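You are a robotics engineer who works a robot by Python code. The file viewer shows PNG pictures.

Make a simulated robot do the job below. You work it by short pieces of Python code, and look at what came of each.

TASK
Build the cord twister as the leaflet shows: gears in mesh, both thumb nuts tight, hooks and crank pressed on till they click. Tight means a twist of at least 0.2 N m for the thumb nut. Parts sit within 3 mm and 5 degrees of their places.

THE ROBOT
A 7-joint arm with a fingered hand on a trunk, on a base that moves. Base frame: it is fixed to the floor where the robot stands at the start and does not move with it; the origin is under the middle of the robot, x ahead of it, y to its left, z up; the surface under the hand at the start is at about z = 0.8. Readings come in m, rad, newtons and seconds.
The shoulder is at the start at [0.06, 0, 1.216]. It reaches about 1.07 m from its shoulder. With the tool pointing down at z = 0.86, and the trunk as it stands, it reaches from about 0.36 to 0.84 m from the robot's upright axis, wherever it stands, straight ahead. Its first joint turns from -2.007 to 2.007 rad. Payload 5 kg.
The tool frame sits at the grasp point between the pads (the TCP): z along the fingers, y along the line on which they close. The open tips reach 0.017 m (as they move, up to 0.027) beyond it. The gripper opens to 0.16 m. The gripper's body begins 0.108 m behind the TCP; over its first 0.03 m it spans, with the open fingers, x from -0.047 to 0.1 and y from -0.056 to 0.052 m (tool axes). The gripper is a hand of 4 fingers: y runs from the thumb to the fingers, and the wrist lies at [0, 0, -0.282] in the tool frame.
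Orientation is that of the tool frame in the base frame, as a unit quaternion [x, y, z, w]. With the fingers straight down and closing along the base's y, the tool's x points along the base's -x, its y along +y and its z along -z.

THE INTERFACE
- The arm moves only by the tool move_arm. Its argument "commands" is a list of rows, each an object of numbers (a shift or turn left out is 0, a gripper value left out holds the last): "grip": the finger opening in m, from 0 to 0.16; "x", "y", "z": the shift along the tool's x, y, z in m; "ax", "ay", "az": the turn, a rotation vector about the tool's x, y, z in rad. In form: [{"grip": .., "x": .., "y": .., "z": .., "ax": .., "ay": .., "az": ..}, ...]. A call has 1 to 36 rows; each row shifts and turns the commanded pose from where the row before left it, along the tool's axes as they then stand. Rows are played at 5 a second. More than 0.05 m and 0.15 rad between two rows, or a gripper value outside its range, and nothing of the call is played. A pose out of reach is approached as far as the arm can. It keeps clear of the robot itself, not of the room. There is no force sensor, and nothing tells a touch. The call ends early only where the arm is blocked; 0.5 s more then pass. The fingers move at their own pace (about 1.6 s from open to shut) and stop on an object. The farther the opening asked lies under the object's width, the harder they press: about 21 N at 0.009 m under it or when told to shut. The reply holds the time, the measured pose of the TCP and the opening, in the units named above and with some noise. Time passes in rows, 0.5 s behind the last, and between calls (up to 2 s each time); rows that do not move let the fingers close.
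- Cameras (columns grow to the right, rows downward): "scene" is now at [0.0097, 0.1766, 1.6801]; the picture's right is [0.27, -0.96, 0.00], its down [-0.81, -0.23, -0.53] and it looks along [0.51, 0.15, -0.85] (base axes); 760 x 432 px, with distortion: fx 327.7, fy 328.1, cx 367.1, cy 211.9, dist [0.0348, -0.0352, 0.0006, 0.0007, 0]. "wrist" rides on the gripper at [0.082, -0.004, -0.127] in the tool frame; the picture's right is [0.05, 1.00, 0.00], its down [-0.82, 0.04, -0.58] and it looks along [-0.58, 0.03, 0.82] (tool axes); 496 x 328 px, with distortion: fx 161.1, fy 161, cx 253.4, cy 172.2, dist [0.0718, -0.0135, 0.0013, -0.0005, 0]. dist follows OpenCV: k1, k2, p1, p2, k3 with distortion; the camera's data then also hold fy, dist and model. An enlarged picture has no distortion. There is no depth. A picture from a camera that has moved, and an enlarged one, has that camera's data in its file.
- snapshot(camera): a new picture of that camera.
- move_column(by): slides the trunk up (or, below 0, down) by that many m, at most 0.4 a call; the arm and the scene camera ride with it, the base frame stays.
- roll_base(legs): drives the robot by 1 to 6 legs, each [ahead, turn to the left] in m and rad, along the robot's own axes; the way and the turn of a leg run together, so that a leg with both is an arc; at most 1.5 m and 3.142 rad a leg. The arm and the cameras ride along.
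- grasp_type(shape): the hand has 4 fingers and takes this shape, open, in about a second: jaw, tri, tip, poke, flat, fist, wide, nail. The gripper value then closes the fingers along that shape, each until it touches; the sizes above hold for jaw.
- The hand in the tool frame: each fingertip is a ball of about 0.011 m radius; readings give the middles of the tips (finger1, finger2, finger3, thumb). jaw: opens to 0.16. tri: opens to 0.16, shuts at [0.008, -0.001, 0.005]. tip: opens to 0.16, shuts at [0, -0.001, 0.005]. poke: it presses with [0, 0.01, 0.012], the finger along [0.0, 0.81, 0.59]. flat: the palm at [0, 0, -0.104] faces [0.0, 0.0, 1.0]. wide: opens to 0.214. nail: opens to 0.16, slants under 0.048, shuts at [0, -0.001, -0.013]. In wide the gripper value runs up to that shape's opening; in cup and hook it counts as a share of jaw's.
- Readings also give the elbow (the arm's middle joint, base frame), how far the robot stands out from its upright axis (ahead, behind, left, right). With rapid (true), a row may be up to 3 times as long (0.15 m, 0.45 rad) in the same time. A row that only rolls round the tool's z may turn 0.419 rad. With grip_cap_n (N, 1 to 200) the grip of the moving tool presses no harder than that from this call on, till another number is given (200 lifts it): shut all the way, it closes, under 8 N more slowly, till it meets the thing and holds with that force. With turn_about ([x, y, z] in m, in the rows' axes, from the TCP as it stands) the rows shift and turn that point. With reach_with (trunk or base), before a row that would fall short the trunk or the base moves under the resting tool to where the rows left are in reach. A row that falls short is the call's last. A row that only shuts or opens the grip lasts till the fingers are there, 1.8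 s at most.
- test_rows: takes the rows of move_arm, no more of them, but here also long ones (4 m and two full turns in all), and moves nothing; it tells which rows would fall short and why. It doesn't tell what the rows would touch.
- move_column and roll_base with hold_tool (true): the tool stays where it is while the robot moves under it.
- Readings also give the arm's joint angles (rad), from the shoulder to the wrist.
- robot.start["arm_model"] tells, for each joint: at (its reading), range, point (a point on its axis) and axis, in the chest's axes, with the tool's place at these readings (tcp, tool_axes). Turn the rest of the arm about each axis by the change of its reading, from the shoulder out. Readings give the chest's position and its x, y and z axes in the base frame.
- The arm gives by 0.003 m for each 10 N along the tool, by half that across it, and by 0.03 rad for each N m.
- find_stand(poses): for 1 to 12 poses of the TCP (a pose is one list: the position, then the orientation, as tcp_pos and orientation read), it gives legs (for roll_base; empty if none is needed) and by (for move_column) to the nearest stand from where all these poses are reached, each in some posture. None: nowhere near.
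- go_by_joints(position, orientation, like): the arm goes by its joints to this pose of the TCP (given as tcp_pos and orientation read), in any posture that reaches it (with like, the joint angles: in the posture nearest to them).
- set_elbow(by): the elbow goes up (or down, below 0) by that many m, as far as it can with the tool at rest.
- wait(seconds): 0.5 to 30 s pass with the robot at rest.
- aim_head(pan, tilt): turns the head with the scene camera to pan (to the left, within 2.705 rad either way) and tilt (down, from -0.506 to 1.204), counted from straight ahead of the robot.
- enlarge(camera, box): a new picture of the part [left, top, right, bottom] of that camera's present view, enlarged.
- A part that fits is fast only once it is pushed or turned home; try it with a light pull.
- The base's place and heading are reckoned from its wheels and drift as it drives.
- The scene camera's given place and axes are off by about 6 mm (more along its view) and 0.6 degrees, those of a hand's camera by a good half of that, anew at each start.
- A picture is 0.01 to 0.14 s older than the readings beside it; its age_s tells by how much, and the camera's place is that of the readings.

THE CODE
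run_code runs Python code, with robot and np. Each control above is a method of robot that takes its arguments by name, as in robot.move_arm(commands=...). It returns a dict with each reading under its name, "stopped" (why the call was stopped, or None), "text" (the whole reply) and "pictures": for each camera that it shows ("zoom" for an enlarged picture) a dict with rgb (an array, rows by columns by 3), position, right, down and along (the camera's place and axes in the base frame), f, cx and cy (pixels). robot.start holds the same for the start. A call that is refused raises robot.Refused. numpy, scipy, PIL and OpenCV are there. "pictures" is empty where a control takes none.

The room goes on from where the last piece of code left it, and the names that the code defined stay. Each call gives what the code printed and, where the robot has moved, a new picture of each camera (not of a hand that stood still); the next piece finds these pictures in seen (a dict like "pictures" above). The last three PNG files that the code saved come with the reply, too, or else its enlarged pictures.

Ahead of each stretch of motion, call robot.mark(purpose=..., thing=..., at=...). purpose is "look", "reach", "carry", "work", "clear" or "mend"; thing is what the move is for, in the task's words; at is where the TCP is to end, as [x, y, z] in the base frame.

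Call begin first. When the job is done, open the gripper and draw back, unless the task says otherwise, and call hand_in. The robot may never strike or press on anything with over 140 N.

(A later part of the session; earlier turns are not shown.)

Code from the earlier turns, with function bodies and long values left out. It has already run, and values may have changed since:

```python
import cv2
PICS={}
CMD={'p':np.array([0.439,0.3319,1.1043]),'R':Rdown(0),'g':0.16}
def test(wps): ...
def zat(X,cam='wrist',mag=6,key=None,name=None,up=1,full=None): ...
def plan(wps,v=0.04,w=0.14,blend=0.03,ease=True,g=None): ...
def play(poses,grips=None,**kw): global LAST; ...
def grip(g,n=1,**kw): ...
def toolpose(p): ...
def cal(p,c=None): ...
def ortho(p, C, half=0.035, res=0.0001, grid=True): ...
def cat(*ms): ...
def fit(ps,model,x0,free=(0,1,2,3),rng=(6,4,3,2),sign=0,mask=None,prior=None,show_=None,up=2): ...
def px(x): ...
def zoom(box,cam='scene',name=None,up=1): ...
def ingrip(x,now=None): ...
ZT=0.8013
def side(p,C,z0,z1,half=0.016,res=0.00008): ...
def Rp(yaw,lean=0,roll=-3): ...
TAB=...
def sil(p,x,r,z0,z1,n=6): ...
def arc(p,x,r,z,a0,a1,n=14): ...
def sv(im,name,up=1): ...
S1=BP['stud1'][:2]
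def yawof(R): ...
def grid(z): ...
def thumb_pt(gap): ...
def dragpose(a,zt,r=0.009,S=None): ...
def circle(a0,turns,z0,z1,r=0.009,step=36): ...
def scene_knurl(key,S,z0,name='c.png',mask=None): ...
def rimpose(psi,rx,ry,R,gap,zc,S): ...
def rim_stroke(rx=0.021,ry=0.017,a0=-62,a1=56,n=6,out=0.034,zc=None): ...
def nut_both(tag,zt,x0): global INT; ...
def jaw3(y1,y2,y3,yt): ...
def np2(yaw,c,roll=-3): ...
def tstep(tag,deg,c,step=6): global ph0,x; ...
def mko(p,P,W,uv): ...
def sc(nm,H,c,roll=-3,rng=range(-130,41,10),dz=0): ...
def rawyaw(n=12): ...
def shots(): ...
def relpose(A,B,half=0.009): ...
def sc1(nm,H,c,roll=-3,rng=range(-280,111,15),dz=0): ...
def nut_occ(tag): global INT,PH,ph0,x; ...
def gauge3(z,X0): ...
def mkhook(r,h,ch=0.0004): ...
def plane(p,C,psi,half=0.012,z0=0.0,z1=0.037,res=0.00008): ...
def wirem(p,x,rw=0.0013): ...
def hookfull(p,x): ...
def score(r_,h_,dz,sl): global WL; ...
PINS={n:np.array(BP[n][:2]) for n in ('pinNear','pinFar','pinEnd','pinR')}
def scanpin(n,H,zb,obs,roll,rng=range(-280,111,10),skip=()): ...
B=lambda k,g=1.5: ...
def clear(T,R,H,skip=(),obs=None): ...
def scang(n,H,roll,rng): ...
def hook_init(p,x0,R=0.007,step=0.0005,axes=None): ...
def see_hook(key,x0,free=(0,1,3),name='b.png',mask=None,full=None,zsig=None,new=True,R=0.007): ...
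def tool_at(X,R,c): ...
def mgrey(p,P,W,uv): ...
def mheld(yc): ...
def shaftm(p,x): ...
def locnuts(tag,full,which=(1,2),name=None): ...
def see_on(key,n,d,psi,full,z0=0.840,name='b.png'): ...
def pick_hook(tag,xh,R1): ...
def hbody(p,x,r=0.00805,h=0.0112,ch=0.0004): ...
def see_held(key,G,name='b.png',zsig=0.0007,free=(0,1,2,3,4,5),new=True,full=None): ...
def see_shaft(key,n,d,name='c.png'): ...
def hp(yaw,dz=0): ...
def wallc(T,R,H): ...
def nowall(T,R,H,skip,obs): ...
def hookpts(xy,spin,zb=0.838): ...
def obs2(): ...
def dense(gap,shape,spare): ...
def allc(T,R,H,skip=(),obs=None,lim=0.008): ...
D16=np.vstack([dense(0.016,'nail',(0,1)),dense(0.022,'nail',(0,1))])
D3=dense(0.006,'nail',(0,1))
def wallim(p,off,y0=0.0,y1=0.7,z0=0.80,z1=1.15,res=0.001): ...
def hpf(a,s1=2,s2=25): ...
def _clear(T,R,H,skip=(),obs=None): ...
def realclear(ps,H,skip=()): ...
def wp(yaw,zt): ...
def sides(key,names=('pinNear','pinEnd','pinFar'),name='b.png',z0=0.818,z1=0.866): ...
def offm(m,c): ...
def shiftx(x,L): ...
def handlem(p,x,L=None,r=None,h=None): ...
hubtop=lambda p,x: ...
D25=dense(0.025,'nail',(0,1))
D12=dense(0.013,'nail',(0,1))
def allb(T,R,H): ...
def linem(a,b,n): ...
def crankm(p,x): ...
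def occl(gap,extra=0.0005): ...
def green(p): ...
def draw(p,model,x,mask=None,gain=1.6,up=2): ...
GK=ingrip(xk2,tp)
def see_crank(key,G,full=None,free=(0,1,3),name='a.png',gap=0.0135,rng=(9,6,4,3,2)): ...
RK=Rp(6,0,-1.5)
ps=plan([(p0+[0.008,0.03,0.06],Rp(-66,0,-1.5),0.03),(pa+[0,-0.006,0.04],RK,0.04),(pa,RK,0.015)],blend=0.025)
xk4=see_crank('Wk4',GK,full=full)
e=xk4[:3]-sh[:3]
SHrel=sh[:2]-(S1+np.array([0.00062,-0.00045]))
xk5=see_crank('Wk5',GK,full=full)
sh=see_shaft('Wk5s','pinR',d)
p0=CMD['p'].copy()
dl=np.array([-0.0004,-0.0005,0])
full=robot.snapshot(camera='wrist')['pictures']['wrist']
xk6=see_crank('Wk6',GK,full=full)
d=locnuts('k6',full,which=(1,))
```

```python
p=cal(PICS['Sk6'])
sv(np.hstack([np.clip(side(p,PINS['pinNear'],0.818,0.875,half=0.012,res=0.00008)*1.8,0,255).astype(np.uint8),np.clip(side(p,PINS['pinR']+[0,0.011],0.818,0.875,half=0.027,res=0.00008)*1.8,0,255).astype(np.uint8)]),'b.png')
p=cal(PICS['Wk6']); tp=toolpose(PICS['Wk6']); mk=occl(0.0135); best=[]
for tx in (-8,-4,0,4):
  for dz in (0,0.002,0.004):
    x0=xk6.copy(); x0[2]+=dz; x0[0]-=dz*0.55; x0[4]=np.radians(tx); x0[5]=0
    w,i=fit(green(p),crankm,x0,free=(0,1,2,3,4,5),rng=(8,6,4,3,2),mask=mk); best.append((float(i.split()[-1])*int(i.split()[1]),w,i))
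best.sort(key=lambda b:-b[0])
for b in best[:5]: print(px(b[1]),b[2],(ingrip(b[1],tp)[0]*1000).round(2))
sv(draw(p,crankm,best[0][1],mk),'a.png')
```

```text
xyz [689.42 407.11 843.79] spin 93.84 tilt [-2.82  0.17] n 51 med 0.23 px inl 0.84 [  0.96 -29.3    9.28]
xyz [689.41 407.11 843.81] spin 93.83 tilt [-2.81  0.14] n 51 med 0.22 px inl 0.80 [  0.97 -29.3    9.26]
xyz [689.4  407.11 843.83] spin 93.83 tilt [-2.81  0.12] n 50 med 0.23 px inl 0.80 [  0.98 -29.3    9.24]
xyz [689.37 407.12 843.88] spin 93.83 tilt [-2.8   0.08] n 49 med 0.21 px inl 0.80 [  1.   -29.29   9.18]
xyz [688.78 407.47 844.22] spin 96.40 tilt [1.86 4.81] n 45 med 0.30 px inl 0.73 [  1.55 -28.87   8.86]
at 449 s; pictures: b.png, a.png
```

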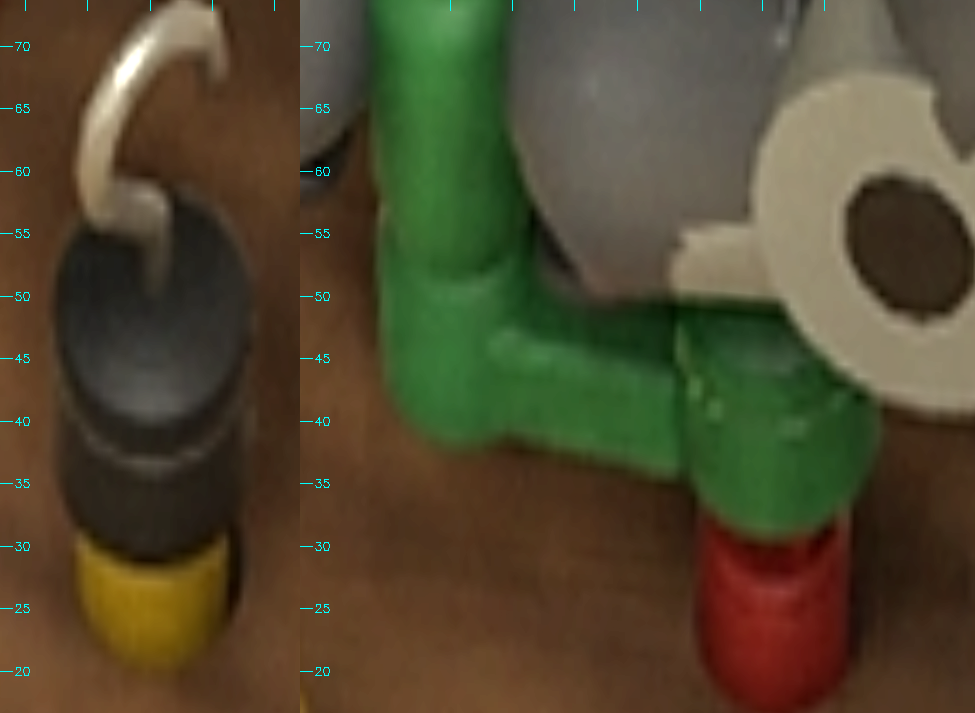

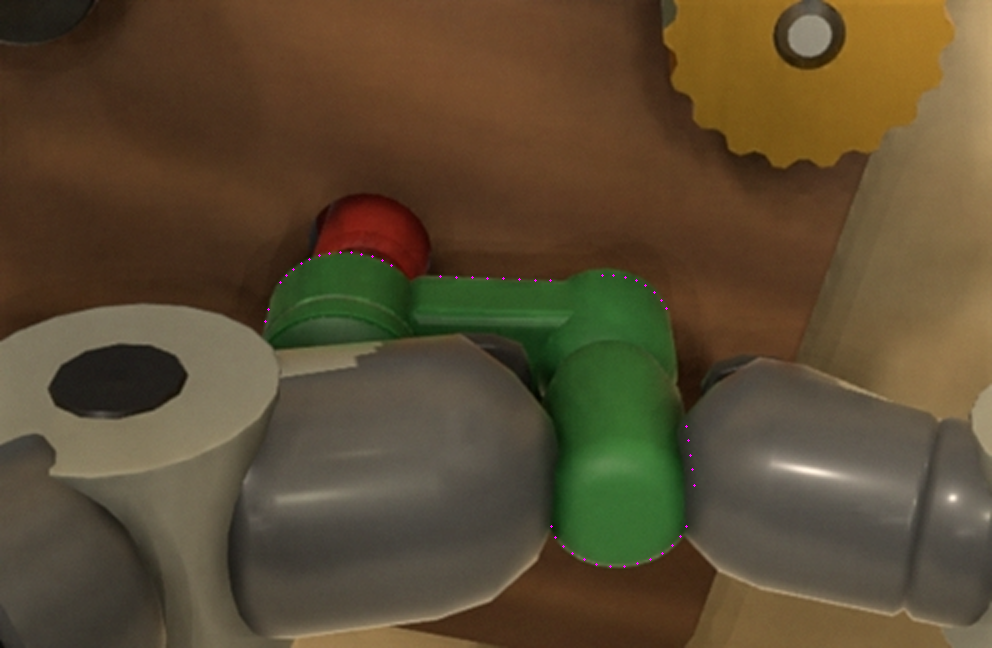

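```python
p0=CMD['p'].copy(); dl=np.array([0.0,-0.0013,0])
play([(p0+dl+[0,0,dz],RK) for dz in (-0.0005,-0.003)])
full=robot.snapshot(camera='wrist')['pictures']['wrist']
xk7=see_crank('Wk7',GK,full=full)
d=locnuts('k7',full,which=(1,))
print('by nut 1',((xk7[:2]-S1-d[:2]-SHrel)*1000).round(2),'above shoulder',(xk7[2]-0.838-d[2])*1000)
def sidek(key,name='b.png'):
    p=cal(PICS[key]); sv(np.hstack([np.clip(side(p,PINS['pinNear'],0.815,0.875,half=0.012,res=0.00008)*1.8,0,255).astype(np.uint8),np.clip(side(p,PINS['pinR'],0.815,0.875,half=0.036,res=0.00008)*1.8,0,255).astype(np.uint8)[:,:620]]),name)
a=zat((0.69,0.40,0.84),cam='scene',key='Sk7'); sidek('Sk7')
```

```text
t 449.9 tcp [0.6859, 0.4347, 0.8515] yaw 5.84 zax [-0.0071  0.0217] open 0.0097 stopped None
  q [-0.483, 1.377, 0.367, 0.641, -0.756, 1.37, -1.351] tips [[0.0298, 0.1069, -0.001], [-0.0002, 0.013, -0.0119], [-0.0294, 0.1075, -0.0008], [0.0006, -0.0193, -0.0137]]
  cmd [0.6898 0.4333 0.8484]  cam-cmd [-3.7  2.5  3.4] read-cmd [-3.9  1.4  3.1] rot err [-0.25  0.46 -0.12] chest z 1.2159
Wk7 xyz [690.35 407.01 837.54] spin 93.54 tilt [-0.09  0.34] n 43 med 0.28 px inl 0.84 hub in tool [ -0.42 -28.14  12.45]
  all free xyz [689.89 406.97 838.23] spin 95.25 tilt [-0.43  2.03] n 48 med 0.16 px inl 0.81 [  0.05 -28.13  11.76]
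nut 1 shift [ 0.11 -0.5 ] phase 19.1 n 135 med 0.46 px inl 0.75 | free z [ 0.61 -0.3  -1.27]
base shift [ 0.61 -0.31 -1.26] n 136 med 0.15 px inl 0.94
by nut 1 [ 0.17 -0.42] above shoulder 0.7967434629064796
at 450 s; pictures: scene, wrist, a.png, b.png
```

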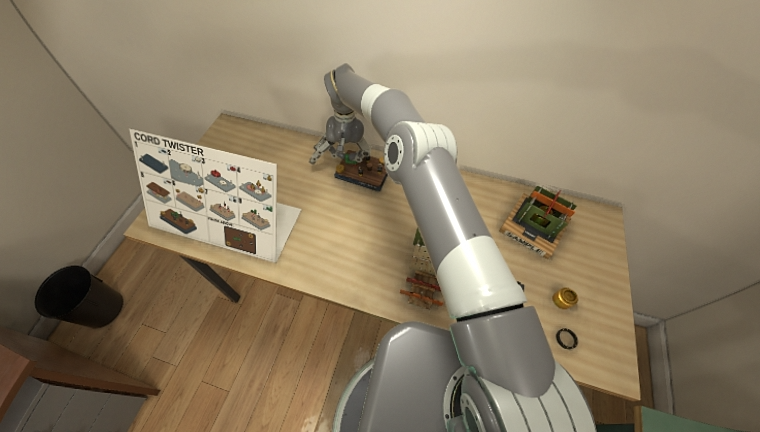

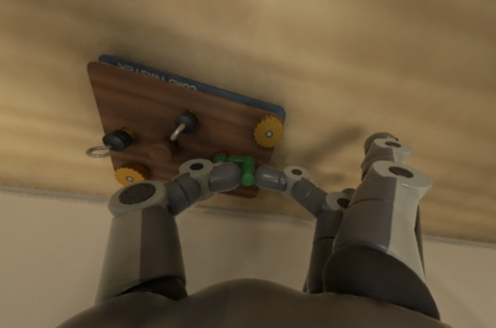

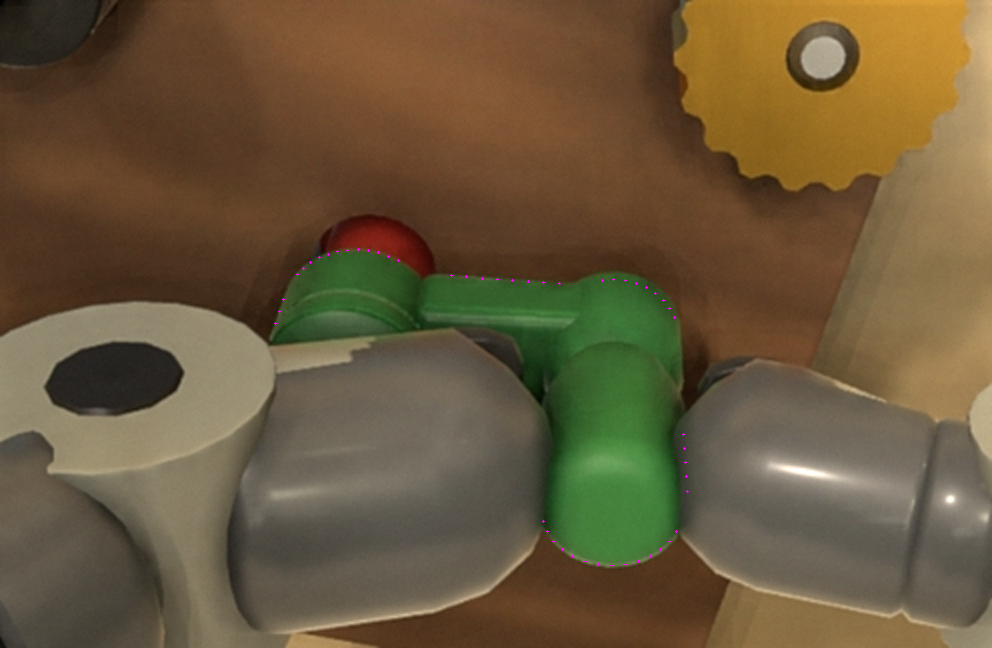

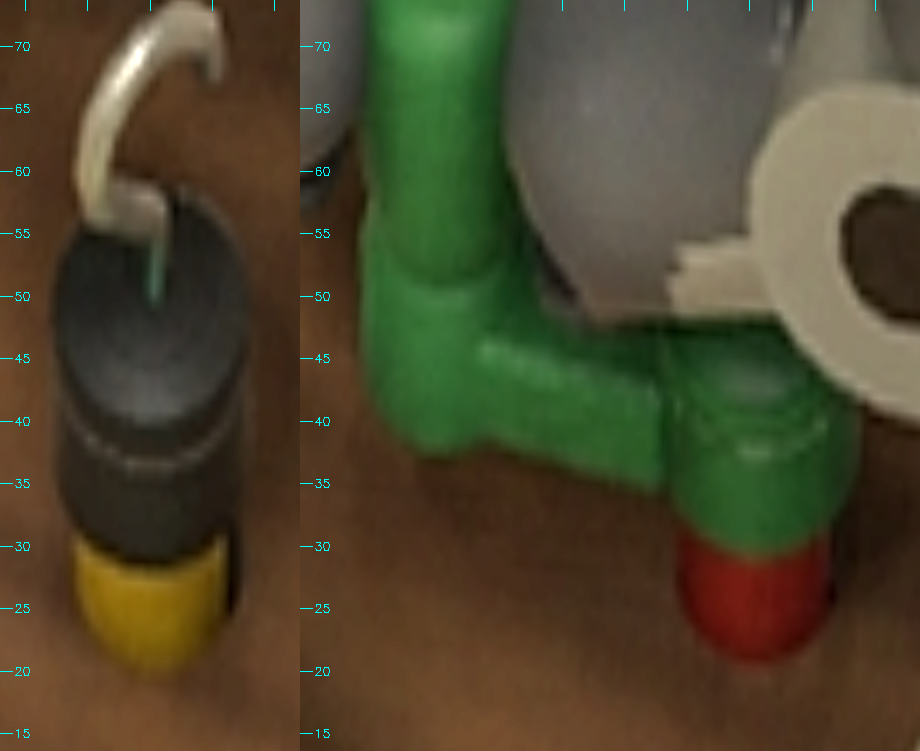

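```python
XK=np.r_[PINS['pinR']+[0.0008,-0.0007],0.838]
e=np.array([np.cos(np.radians(95)),np.sin(np.radians(95))])
TAB['handle']=np.r_[XK[:2]+0.026*e,0.007,0.8705]
RP=Rp(86,0,-1.5); off=np.array([0.0030,-0.0008,-0.0028])
def kp(ztcp,yaw=86):
    R=Rp(yaw,0,-1.5); p=XK-R@np.array([0.0003,-0.0022,0.0]); p[2]=ztcp; return p+off,R
p0=CMD['p'].copy(); pre=[(p0,RK),(p0+[0,0,0.010],RK),(p0+[0,0,0.024],Rp(9,0,-1.5))]
c0=dict(CMD); CMD['p'],CMD['R']=pre[-1]
ps=plan([(kp(0.881,40)[0]+[0,0.008,0],Rp(40,0,-1.5)),kp(0.878,80),kp(0.8545)+(0.012,)],blend=0.008,ease=False); CMD.update(c0)
ps=pre+ps; gr=[0.025]*4+[0.0]*(len(ps)-4)
Dall=np.vstack([D25,D12,D3])
for j,(p,R) in enumerate(ps): print(p.round(4),round(yawof(R),1),allc(p-off,R,(D25 if j<4 else Dall) if j<len(ps)-4 else D3,('red','red_top'),lim=0.012))
print(test(ps)[:30])
```

```text
[0.6898 0.4333 0.8484] 6.0 handle 5.7 w3 11.4
[0.6898 0.4333 0.8584] 6.0 handle 6.0
[0.6898 0.4333 0.8724] 9.0 
[0.6903 0.4291 0.8738] 16.8 handle 11.6
[0.6908 0.4248 0.8753] 24.7 handle 9.0
[0.6913 0.4205 0.8768] 32.5 handle 10.4
[0.6916 0.4163 0.8774] 40.4 handle 11.3
[0.6916 0.4145 0.8773] 48.2 handle 11.7
[0.6914 0.4127 0.877 ] 56.1 
[0.6913 0.411  0.8764] 63.9 
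[0.6911 0.4095 0.8755] 71.8 
[0.691  0.4084 0.8744] 79.6 
[0.6909 0.4071 0.8634] 83.0 handle 10.6
[0.6908 0.407  0.8517] 86.0 handle 9.8
every row is in reach
fingerti
at 450 s; pictures: scene, wrist
```

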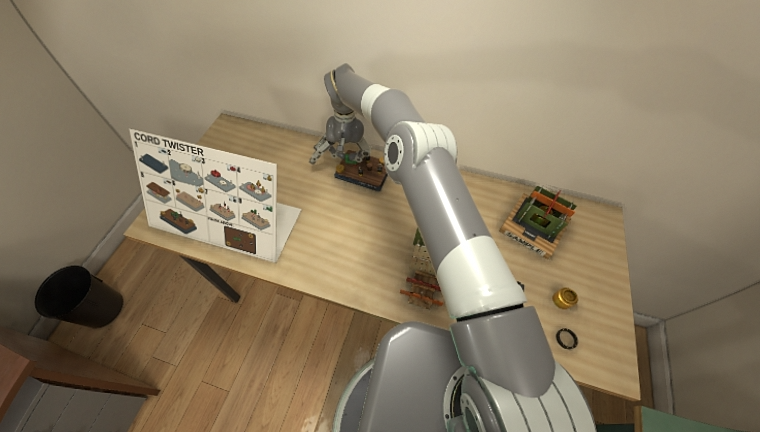

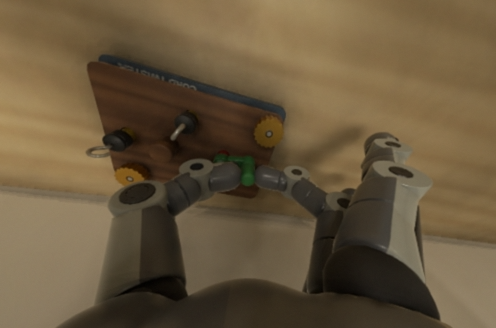

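```python
robot.mark(purpose='reach',thing='crank (top of its hub, to press it home)',at=[0.688,0.408,0.8545])
gr=[0.025]*5+[0.0]*(len(ps)-5)
play(ps,gr,grip_cap_n=4)
full=robot.snapshot(camera='wrist')['pictures']['wrist']
d=locnuts('k8',full)
z=zat(np.r_[PINS['pinR'],0.846],key='Wk8',full=full); p=cal(z); tp=toolpose(z); mk=occl(0.003)
x0=np.r_[PINS['pinR']+d[:2],0.839+d[2],np.radians(95),0,0]
hubm=lambda p,x: cat(arc(p,x,0.0079,0.0002,-75,76,20),sil(p,x,0.00805,0.002,0.009,4))
y,i=fit(green(p),hubm,x0,free=(0,1),rng=(9,6,4,3,2),mask=mk); print(px(y),i,'top in tool',(ingrip(y+[0,0,0.0112,0,0,0],tp)[0]*1000).round(2))
sv(draw(p,hubm,y,mk),'a.png')
```

```text
t 454.0 tcp [0.6876, 0.4073, 0.8536] yaw 86.19 zax [-0.0298 -0.0033] open 0.0003 stopped None
  q [-0.408, 1.365, 0.487, 0.696, -0.904, 1.405, -2.742] tips [[0.0303, 0.1102, -0.0042], [0.0002, 0.007, -0.0124], [-0.0295, 0.1093, -0.0035], [-0.0003, -0.0117, -0.014]]
  cmd [0.6908 0.407  0.8517]  cam-cmd [-3.4 -0.4  3.6] read-cmd [-3.2  0.3  1.9] rot err [-0.37  0.25  0.23] chest z 1.2159
1 need at least one array to concatenate
nut 2 shift [ 1.23 -0.93] phase 19.1 n 125 med 0.74 px inl 0.52 | free z [ 1.56 -0.98 -1.28]
base shift [ 1.51 -0.97 -1.09] n 128 med 0.41 px inl 0.78
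xyz [690.03 407.15 837.91] spin 95.00 tilt [0. 0.] n 26 med 0.21 px inl 1.00 top in tool [-0.28 -1.63  4.46]
at 454 s; pictures: scene, wrist, a.png
```

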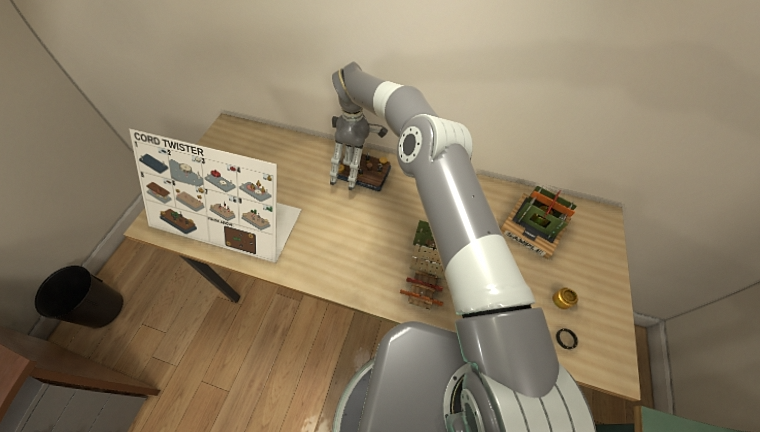

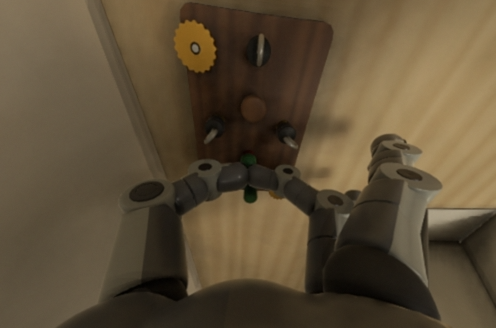

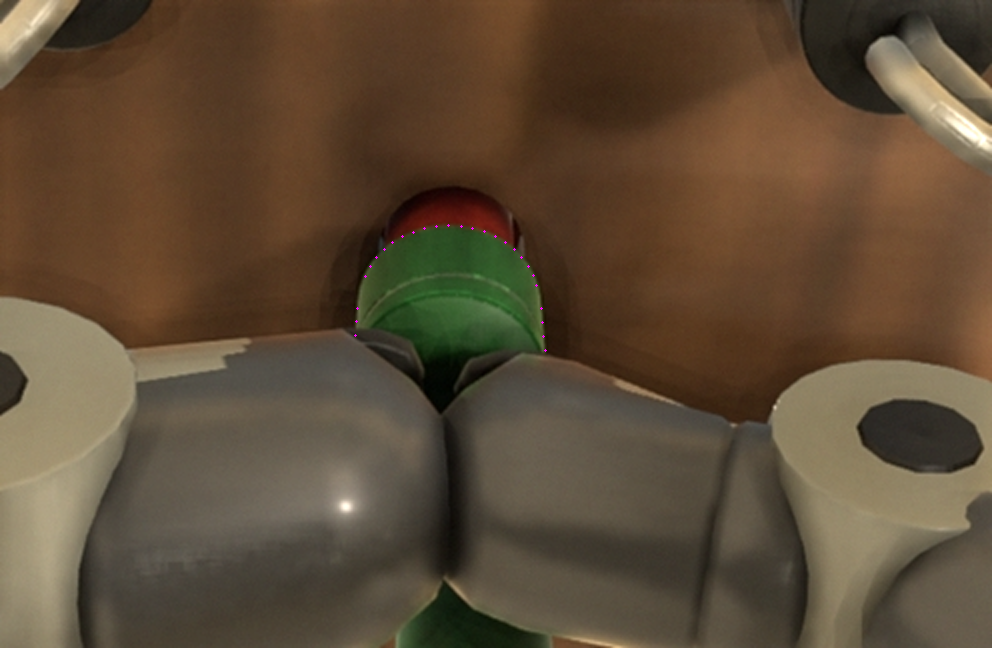

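```python
robot.mark(purpose='work',thing='crank: press on till it clicks',at=[0.6875,0.4075,0.846])
PK=CMD['p']+[-0.0004,0,0]; PK[2]=0.8528
ps=[(PK+[0,0,dz],RP) for dz in (-0.006,-0.011,-0.015,-0.018,-0.018)]
play(ps)
full=robot.snapshot(camera='wrist')['pictures']['wrist']
d=locnuts('k9',full,which=(2,))
z=zat(np.r_[PINS['pinR'],0.846],key='Wk9',full=full); p=cal(z); tp=toolpose(z)
x0=np.r_[PINS['pinR']+d[:2],0.838+d[2],np.radians(95),0,0]
y,i=fit(green(p),hubm,x0,free=(0,1),rng=(9,6,4,3,2),mask=mk); print(px(y),i,'top in tool',(ingrip(y+[0,0,0.0112,0,0,0],tp)[0]*1000).round(2))
sv(draw(p,hubm,y,mk),'a.png')
a=zat((0.69,0.40,0.84),cam='scene',key='Sk9',name='c.png',up=1.5)
```

```text
t 455.1 tcp [0.6877, 0.4081, 0.8466] yaw 86.03 zax [-0.0269 -0.0005] open 0.0004 stopped None
  q [-0.412, 1.382, 0.485, 0.684, -0.902, 1.391, -2.733] tips [[0.0298, 0.1064, -0.0015], [-0.0003, 0.0074, -0.0133], [-0.0298, 0.1052, -0.001], [-0.0004, -0.0116, -0.016]]
  cmd [0.6904 0.407  0.8348]  cam-cmd [-3.9 -0.7 11.8] read-cmd [-2.7  1.1 11.8] rot err [-0.21 -0.06 -0.03] chest z 1.2162
nut 2 shift [ 0.62 -0.72] phase 17.4 n 68 med 0.59 px inl 0.72 | free z [ 1.57 -0.82 -3.52]
base shift [ 1.63 -0.81 -3.74] n 67 med 0.20 px inl 0.93
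xyz [690.12 407.46 834.26] spin 95.00 tilt [0. 0.] n 21 med 0.14 px inl 0.81 top in tool [-0.44 -1.89 -2.45]
at 455 s; pictures: scene, wrist, a.png, c.png
```

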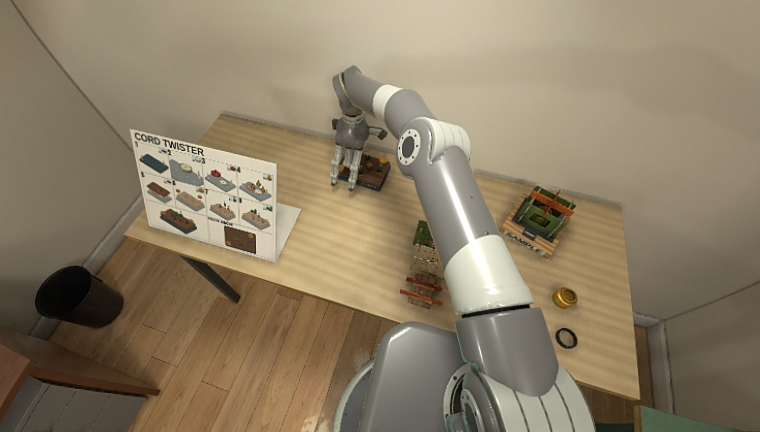

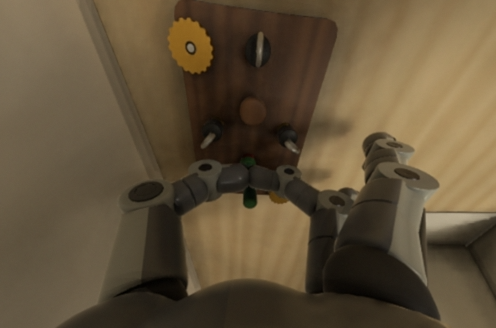

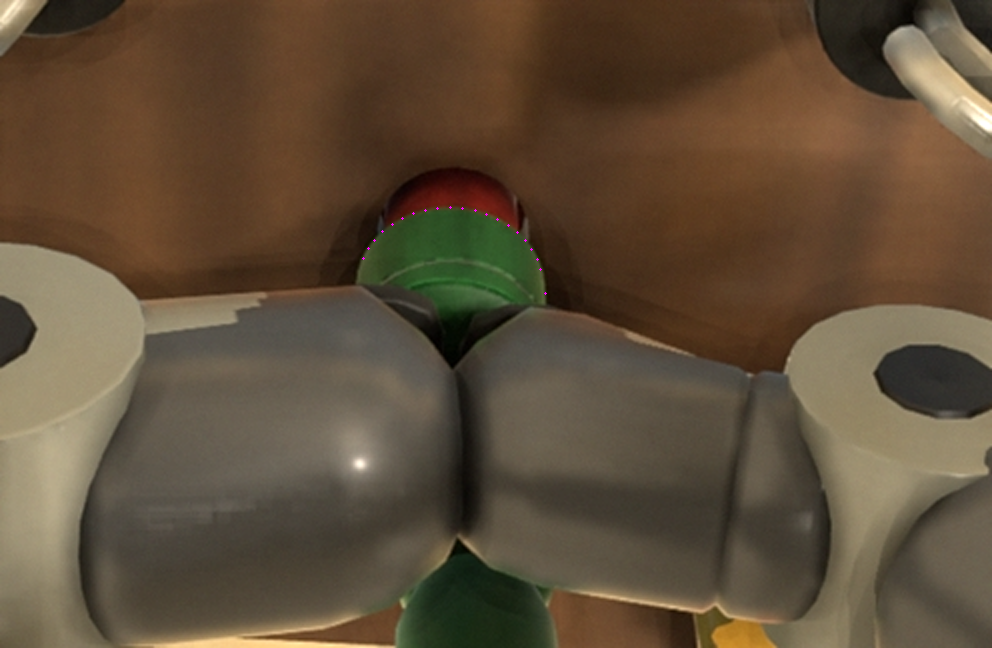

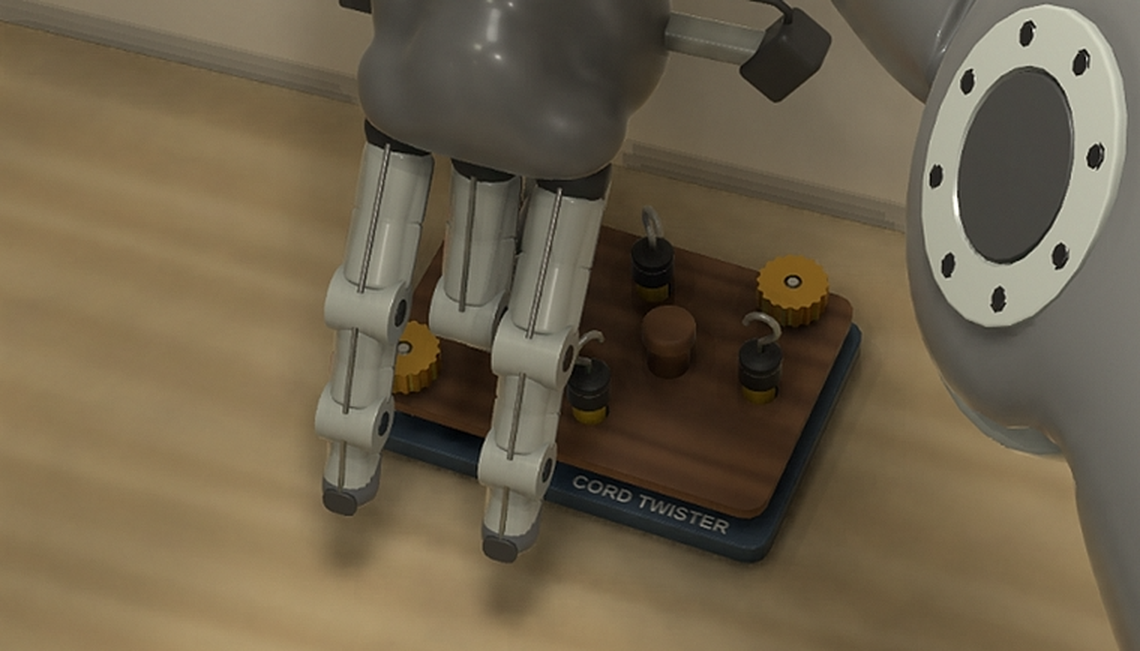

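```python
offz=0.0027
def kq(ztcp): p=PK.copy(); p[2]=ztcp-offz; p[0]+=0.0003*0; return p,RP
for zt in (0.845,0.8345): print(allc(kq(zt)[0]+[-0.003,0.0008,offz],RP,np.vstack([D25,D16]),('red','red_top'),lim=0.012))
robot.mark(purpose='work',thing='crank: light pull to check it',at=[0.6875,0.4075,0.836])
ps=[kq(0.846),kq(0.853),kq(0.853),kq(0.845),kq(0.838),kq(0.8345),kq(0.8345),kq(0.8345),kq(0.8345)]
gr=[0.0,0.0,0.027,0.027,0.027,0.027,0.027,0.0,0.0]
play(ps,gr,grip_cap_n=5)
full=robot.snapshot(camera='wrist')['pictures']['wrist']
d=locnuts('k10',full,which=(2,))
z=zat(np.r_[PINS['pinR'],0.846],key='Wk10',full=full); p=cal(z); tp=toolpose(z); mk=occl(0.016)
x0=np.r_[PINS['pinR']+d[:2],0.838+d[2],np.radians(95),0,0]
y,i=fit(green(p),hubm,x0,free=(0,1),rng=(9,6,4,3,2),mask=mk); print(px(y),i,'top in tool',(ingrip(y+[0,0,0.0112,0,0,0],tp)[0]*1000).round(2))
sv(draw(p,hubm,y,mk),'a.png')
```

```text
plate 5.3
t 459.1 tcp [0.6869, 0.4086, 0.8346] yaw 86.02 zax [-0.0285 -0.0047] open 0.0112 stopped None
  q [-0.415, 1.4, 0.48, 0.675, -0.899, 1.384, -2.735] tips [[0.0295, 0.1073, -0.0021], [0.0, 0.0146, -0.012], [-0.0299, 0.1076, -0.0018], [0.0002, -0.0208, -0.0139]]
  cmd [0.6904 0.407  0.8318]  cam-cmd [-4.3 -0.6  2.3] read-cmd [-3.5  1.6  2.8] rot err [-0.35  0.27  0.06] chest z 1.2161
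nut 2 shift [ 1.28 -0.64] phase 19.0 n 97 med 0.27 px inl 0.60 | free z [ 1.63 -0.69 -1.16]
base shift [ 1.57 -0.68 -0.91] n 112 med 0.58 px inl 0.63
xyz [690.19 408.1  837.09] spin 95.00 tilt [0. 0.] n 23 med 0.28 px inl 0.83 top in tool [ -0.85  -2.02 -14.77]
at 459 s; pictures: scene, wrist, a.png
```

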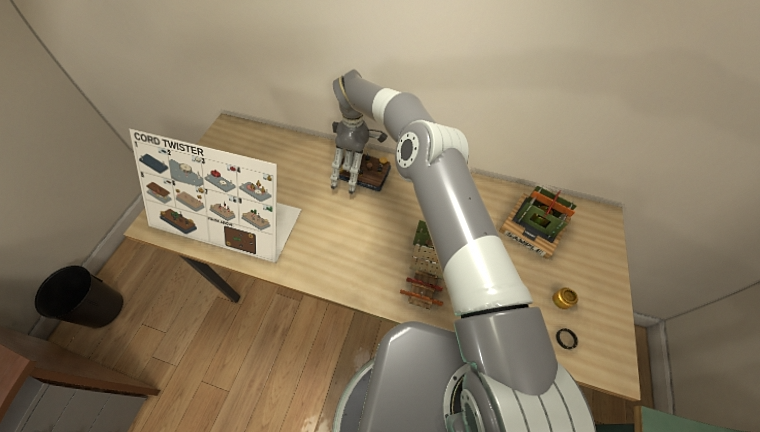

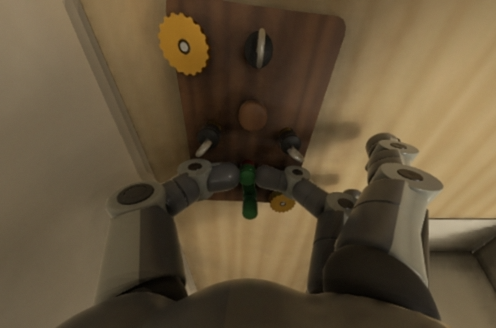

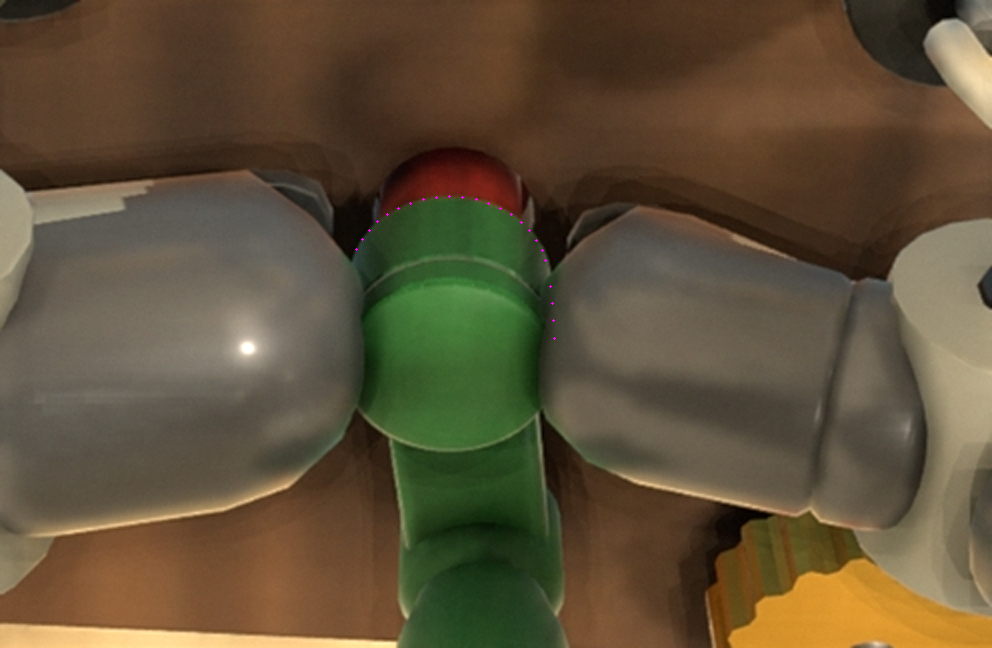

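```python
play([kq(0.837),kq(0.8397)])
full=robot.snapshot(camera='wrist')['pictures']['wrist']
d=locnuts('k11',full,which=(2,))
z=zat(np.r_[PINS['pinR'],0.846],key='Wk11',full=full); p=cal(z); tp=toolpose(z)
x0=np.r_[PINS['pinR']+d[:2],0.838+d[2],np.radians(95),0,0]
y,i=fit(green(p),hubm,x0,free=(0,1),rng=(12,9,6,4,3,2),mask=mk); print(px(y),i,'top in tool',(ingrip(y+[0,0,0.0112,0,0,0],tp)[0]*1000).round(2))
sv(draw(p,hubm,y,mk),'a.png')
```

```text
t 459.8 tcp [0.6875, 0.4085, 0.8377] yaw 86.02 zax [-0.0314 -0.0074] open 0.0102 stopped None
  q [-0.415, 1.393, 0.48, 0.679, -0.897, 1.388, -2.737] tips [[0.0302, 0.1005, 0.0015], [0.0, 0.0146, -0.012], [-0.0298, 0.101, 0.0017], [0.0001, -0.0196, -0.0137]]
  cmd [0.6904 0.407  0.837 ]  cam-cmd [-4.4  0.9  0.9] read-cmd [-2.9  1.5  0.7] rot err [-0.32  0.34  0.12] chest z 1.216
nut 2 shift [ 1.64 -0.3 ] phase 19.7 n 109 med 0.34 px inl 0.84 | free z [ 1.77 -0.36 -0.45]
base shift [ 1.77 -0.36 -0.45] n 109 med 0.18 px inl 0.97
xyz [690.39 409.7  837.55] spin 95.00 tilt [0. 0.] n 23 med 0.28 px inl 0.74 top in tool [ -1.98  -2.06 -11.28]
at 460 s; pictures: scene, wrist, a.png
```

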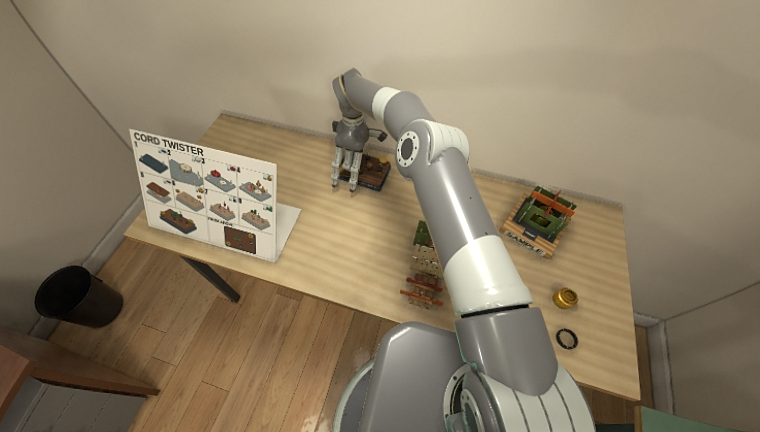

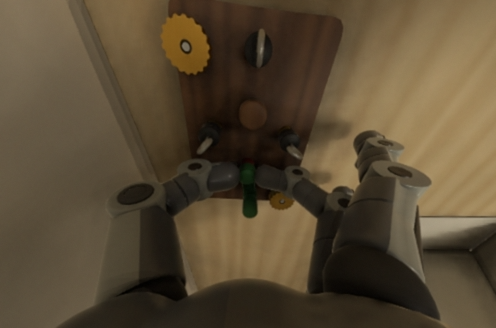

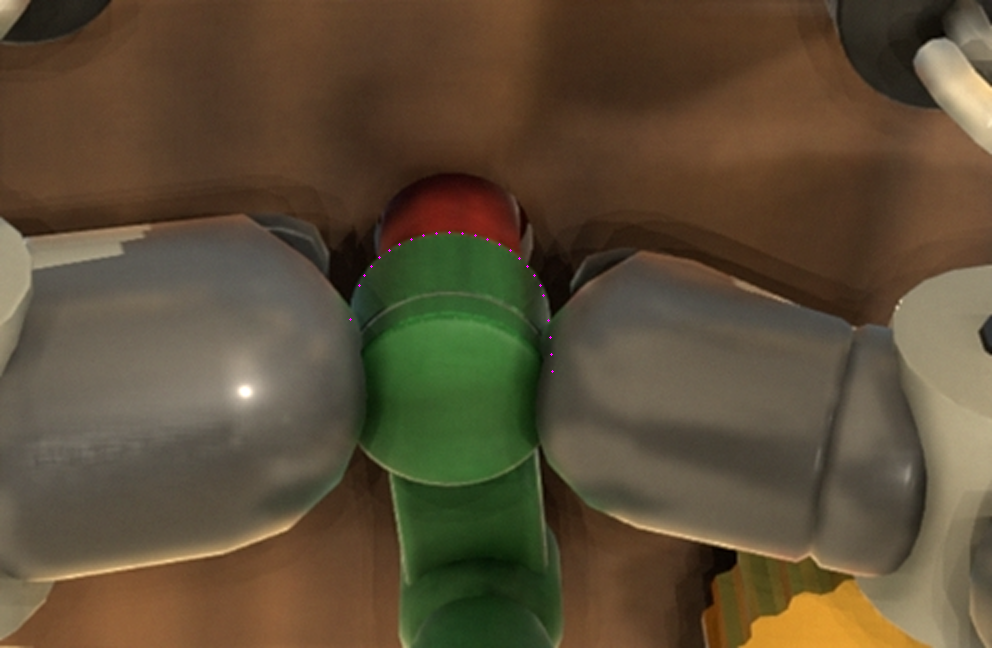

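```python
robot.mark(purpose='clear',thing='crank',at=[0.6875,0.408,0.84])
grip(0.027,1,grip_cap_n=200)
full=robot.snapshot(camera='wrist')['pictures']['wrist']
d=locnuts('k12',full,which=(2,))
z=zat(np.r_[PINS['pinR'],0.846],key='Wk12',full=full); p=cal(z); tp=toolpose(z); mk=occl(0.027)
x0=np.r_[PINS['pinR']+d[:2],0.838+d[2],np.radians(95),0,0]
y,i=fit(green(p),hubm,x0,free=(0,1),rng=(12,9,6,4,3,2),mask=mk); print(px(y),i,'top in tool',(ingrip(y+[0,0,0.0112,0,0,0],tp)[0]*1000).round(2))
sv(draw(p,hubm,y,mk),'a.png')
```

```text
t 461.3 tcp [0.6871, 0.408, 0.8395] yaw 86.02 zax [-0.0313 -0.0046] open 0.0266 stopped None
  q [-0.415, 1.391, 0.48, 0.681, -0.897, 1.389, -2.737] tips [[0.0301, 0.1241, -0.0137], [0.0004, 0.0238, -0.0108], [-0.0304, 0.1219, -0.0125], [0.0008, -0.0269, -0.0129]]
  cmd [0.6904 0.407  0.837 ]  cam-cmd [-4.1  0.1  2.8] read-cmd [-3.3  1.   2.5] rot err [-0.41  0.29  0.12] chest z 1.2161
nut 2 shift [ 1.41 -0.86] phase 19.3 n 115 med 0.44 px inl 0.57 | free z [ 1.69 -0.91 -0.96]
base shift [ 1.65 -0.9  -0.77] n 117 med 0.38 px inl 0.79
xyz [690.19 407.62 837.23] spin 95.00 tilt [0. 0.] n 28 med 0.22 px inl 0.93 top in tool [-0.36 -2.05 -9.63]
at 461 s; pictures: scene, wrist, a.png
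```

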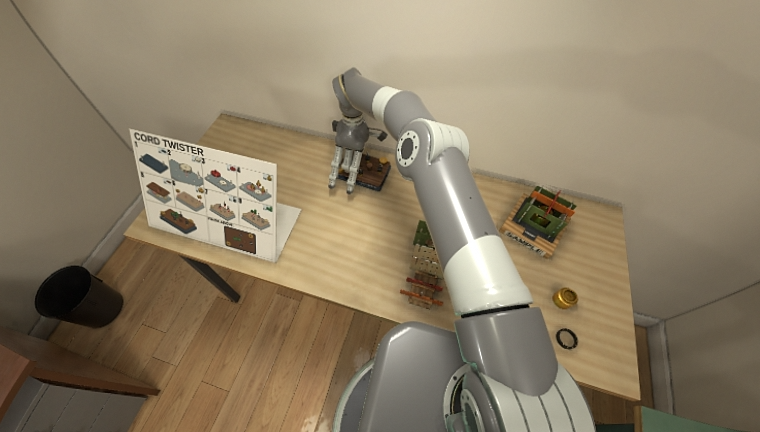

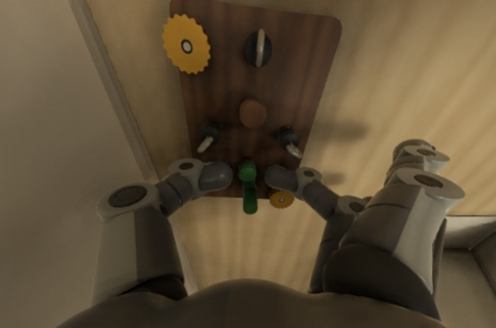

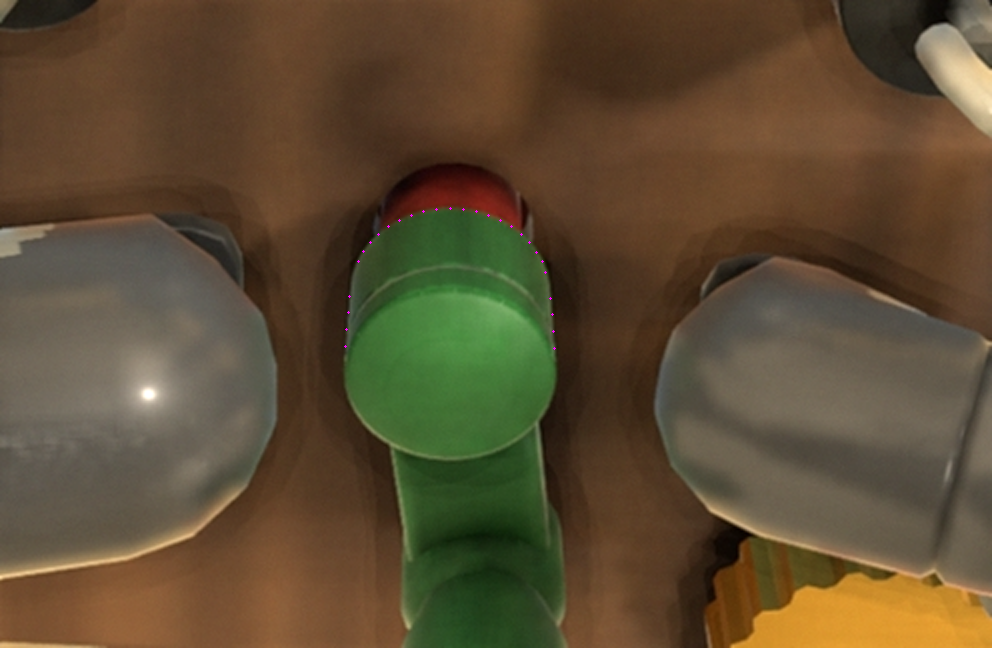

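```python
p0=CMD['p'].copy(); pe=np.array([0.645,0.225,0.97]); RE=Rp(80,0,-1.5)
ps=plan([(p0+[0,0,0.075],RP,0.025),(pe,RE,0.04)],blend=0.03)
gr=[0.027 if p[2]<0.89 else 0.09 for p,R in ps]
for p,R in ps: print(p.round(3),allc(p+[-0.003,0.001,0.0027],R,D25,('red','red_top'),lim=0.015),allb(p,R,D25))
print(test(ps)[:30])
robot.mark(purpose='clear',thing='cord twister',at=[0.642,0.226,0.973])
play(ps,gr)
a=zat((0.685,0.38,0.83),cam='scene',key='Sfin',name='a.png',up=1.5)
full=robot.snapshot(camera='wrist')['pictures']['wrist']
z=zat((0.685,0.375,0.83),key='Wfin',mag=4,full=full)
sv(cv2.resize(np.clip(z['rgb'][::-1,::-1]*1.5,0,255).astype(np.uint8),None,fx=2,fy=2,interpolation=cv2.INTER_CUBIC),'b.png')
```

```text
[0.69  0.407 0.849] handle 15.0 rack 207 sample 402 board 409
[0.69  0.407 0.873]  rack 207 sample 406 board 419
[0.69  0.405 0.897]  rack 206 sample 409 board 427
[0.685 0.385 0.919]  rack 188 sample 395 board 421
[0.676 0.349 0.93 ]  rack 158 sample 366 board 397
[0.667 0.314 0.942]  rack 128 sample 337 board 376
[0.658 0.278 0.953]  rack 102 sample 311 board 357
[0.649 0.243 0.964]  rack 82 sample 286 board 333
[0.645 0.225 0.97 ]  rack 76 sample 275 board 321
every row is in reach
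fingerti
t 463.6 tcp [0.6405, 0.2266, 0.9735] yaw 80.02 zax [-0.0323  0.0042] open 0.0904 stopped None
  q [0.019, 0.853, 0.588, 1.464, -0.819, 1.18, -2.602] tips [[0.0302, 0.1249, -0.0148], [-0.0002, 0.0556, 0.0058], [-0.0299, 0.1192, -0.01], [-0.0004, -0.0578, 0.0048]]
  cmd [0.645 0.225 0.97 ]  cam-cmd [-4.3  1.5  3.5] read-cmd [-4.5  1.6  3.5] rot err [ 0.07  0.34 -0.07] chest z 1.2157
at 464 s; pictures: scene, wrist, a.png, b.png
```

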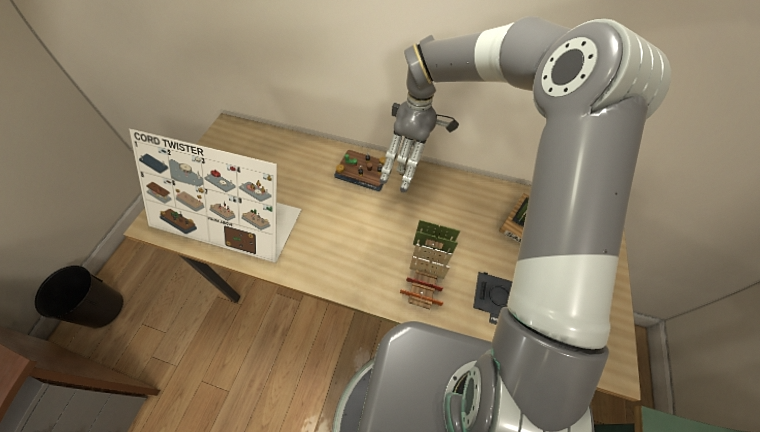

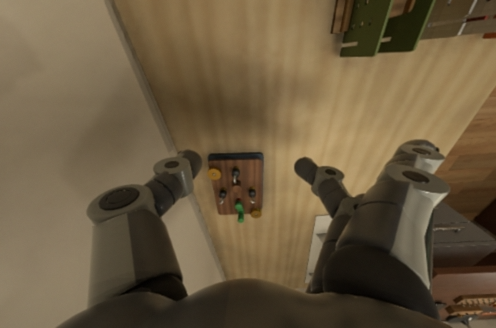

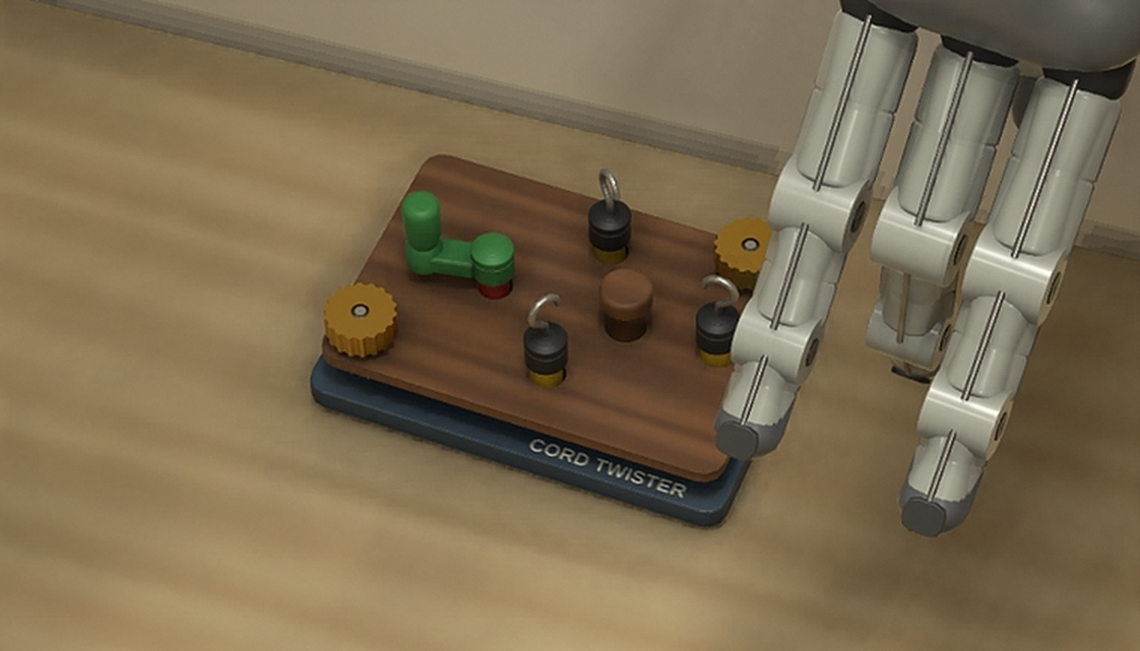

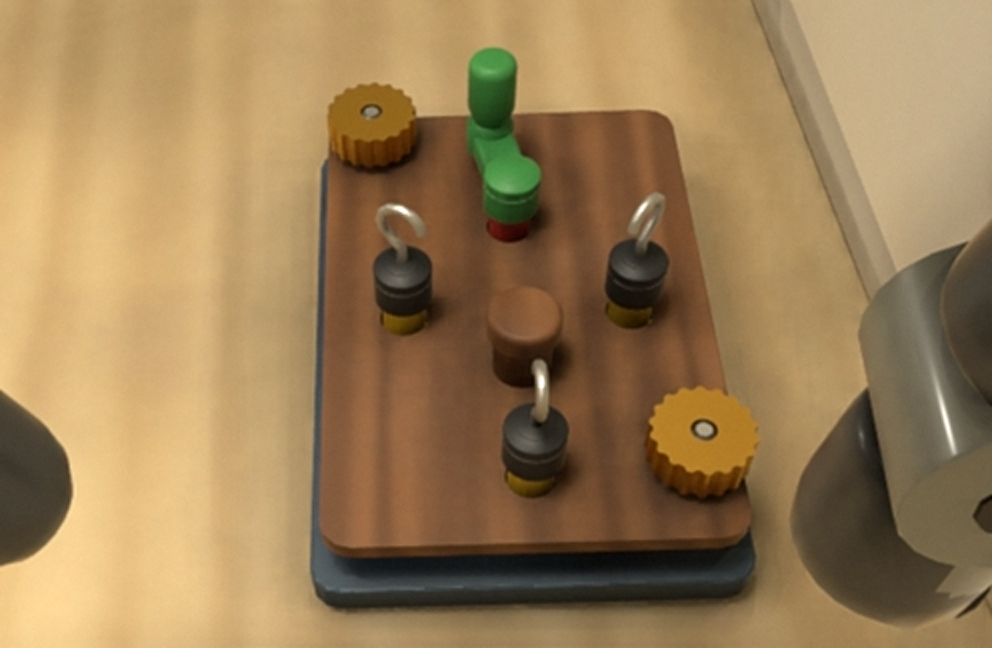

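```python
sides('Sfin',names=('pinR','pinNear','pinFar'),name='a.png')
z=zoom([125,125,300,265],cam='scene',name='b.png',up=1.6)
fs=robot.snapshot(camera='scene')['pictures']['scene']
A=ortho(cal(PICS['S0_full']),(0.52,0.2,ZT),half=0.5,res=0.0018,grid=False); B=ortho(cal(fs),(0.52,0.2,ZT),half=0.5,res=0.0018,grid=False)
sv(np.hstack([A,B]),'c.png')
```

```text
at 464 s; pictures: a.png, b.png, c.png
```

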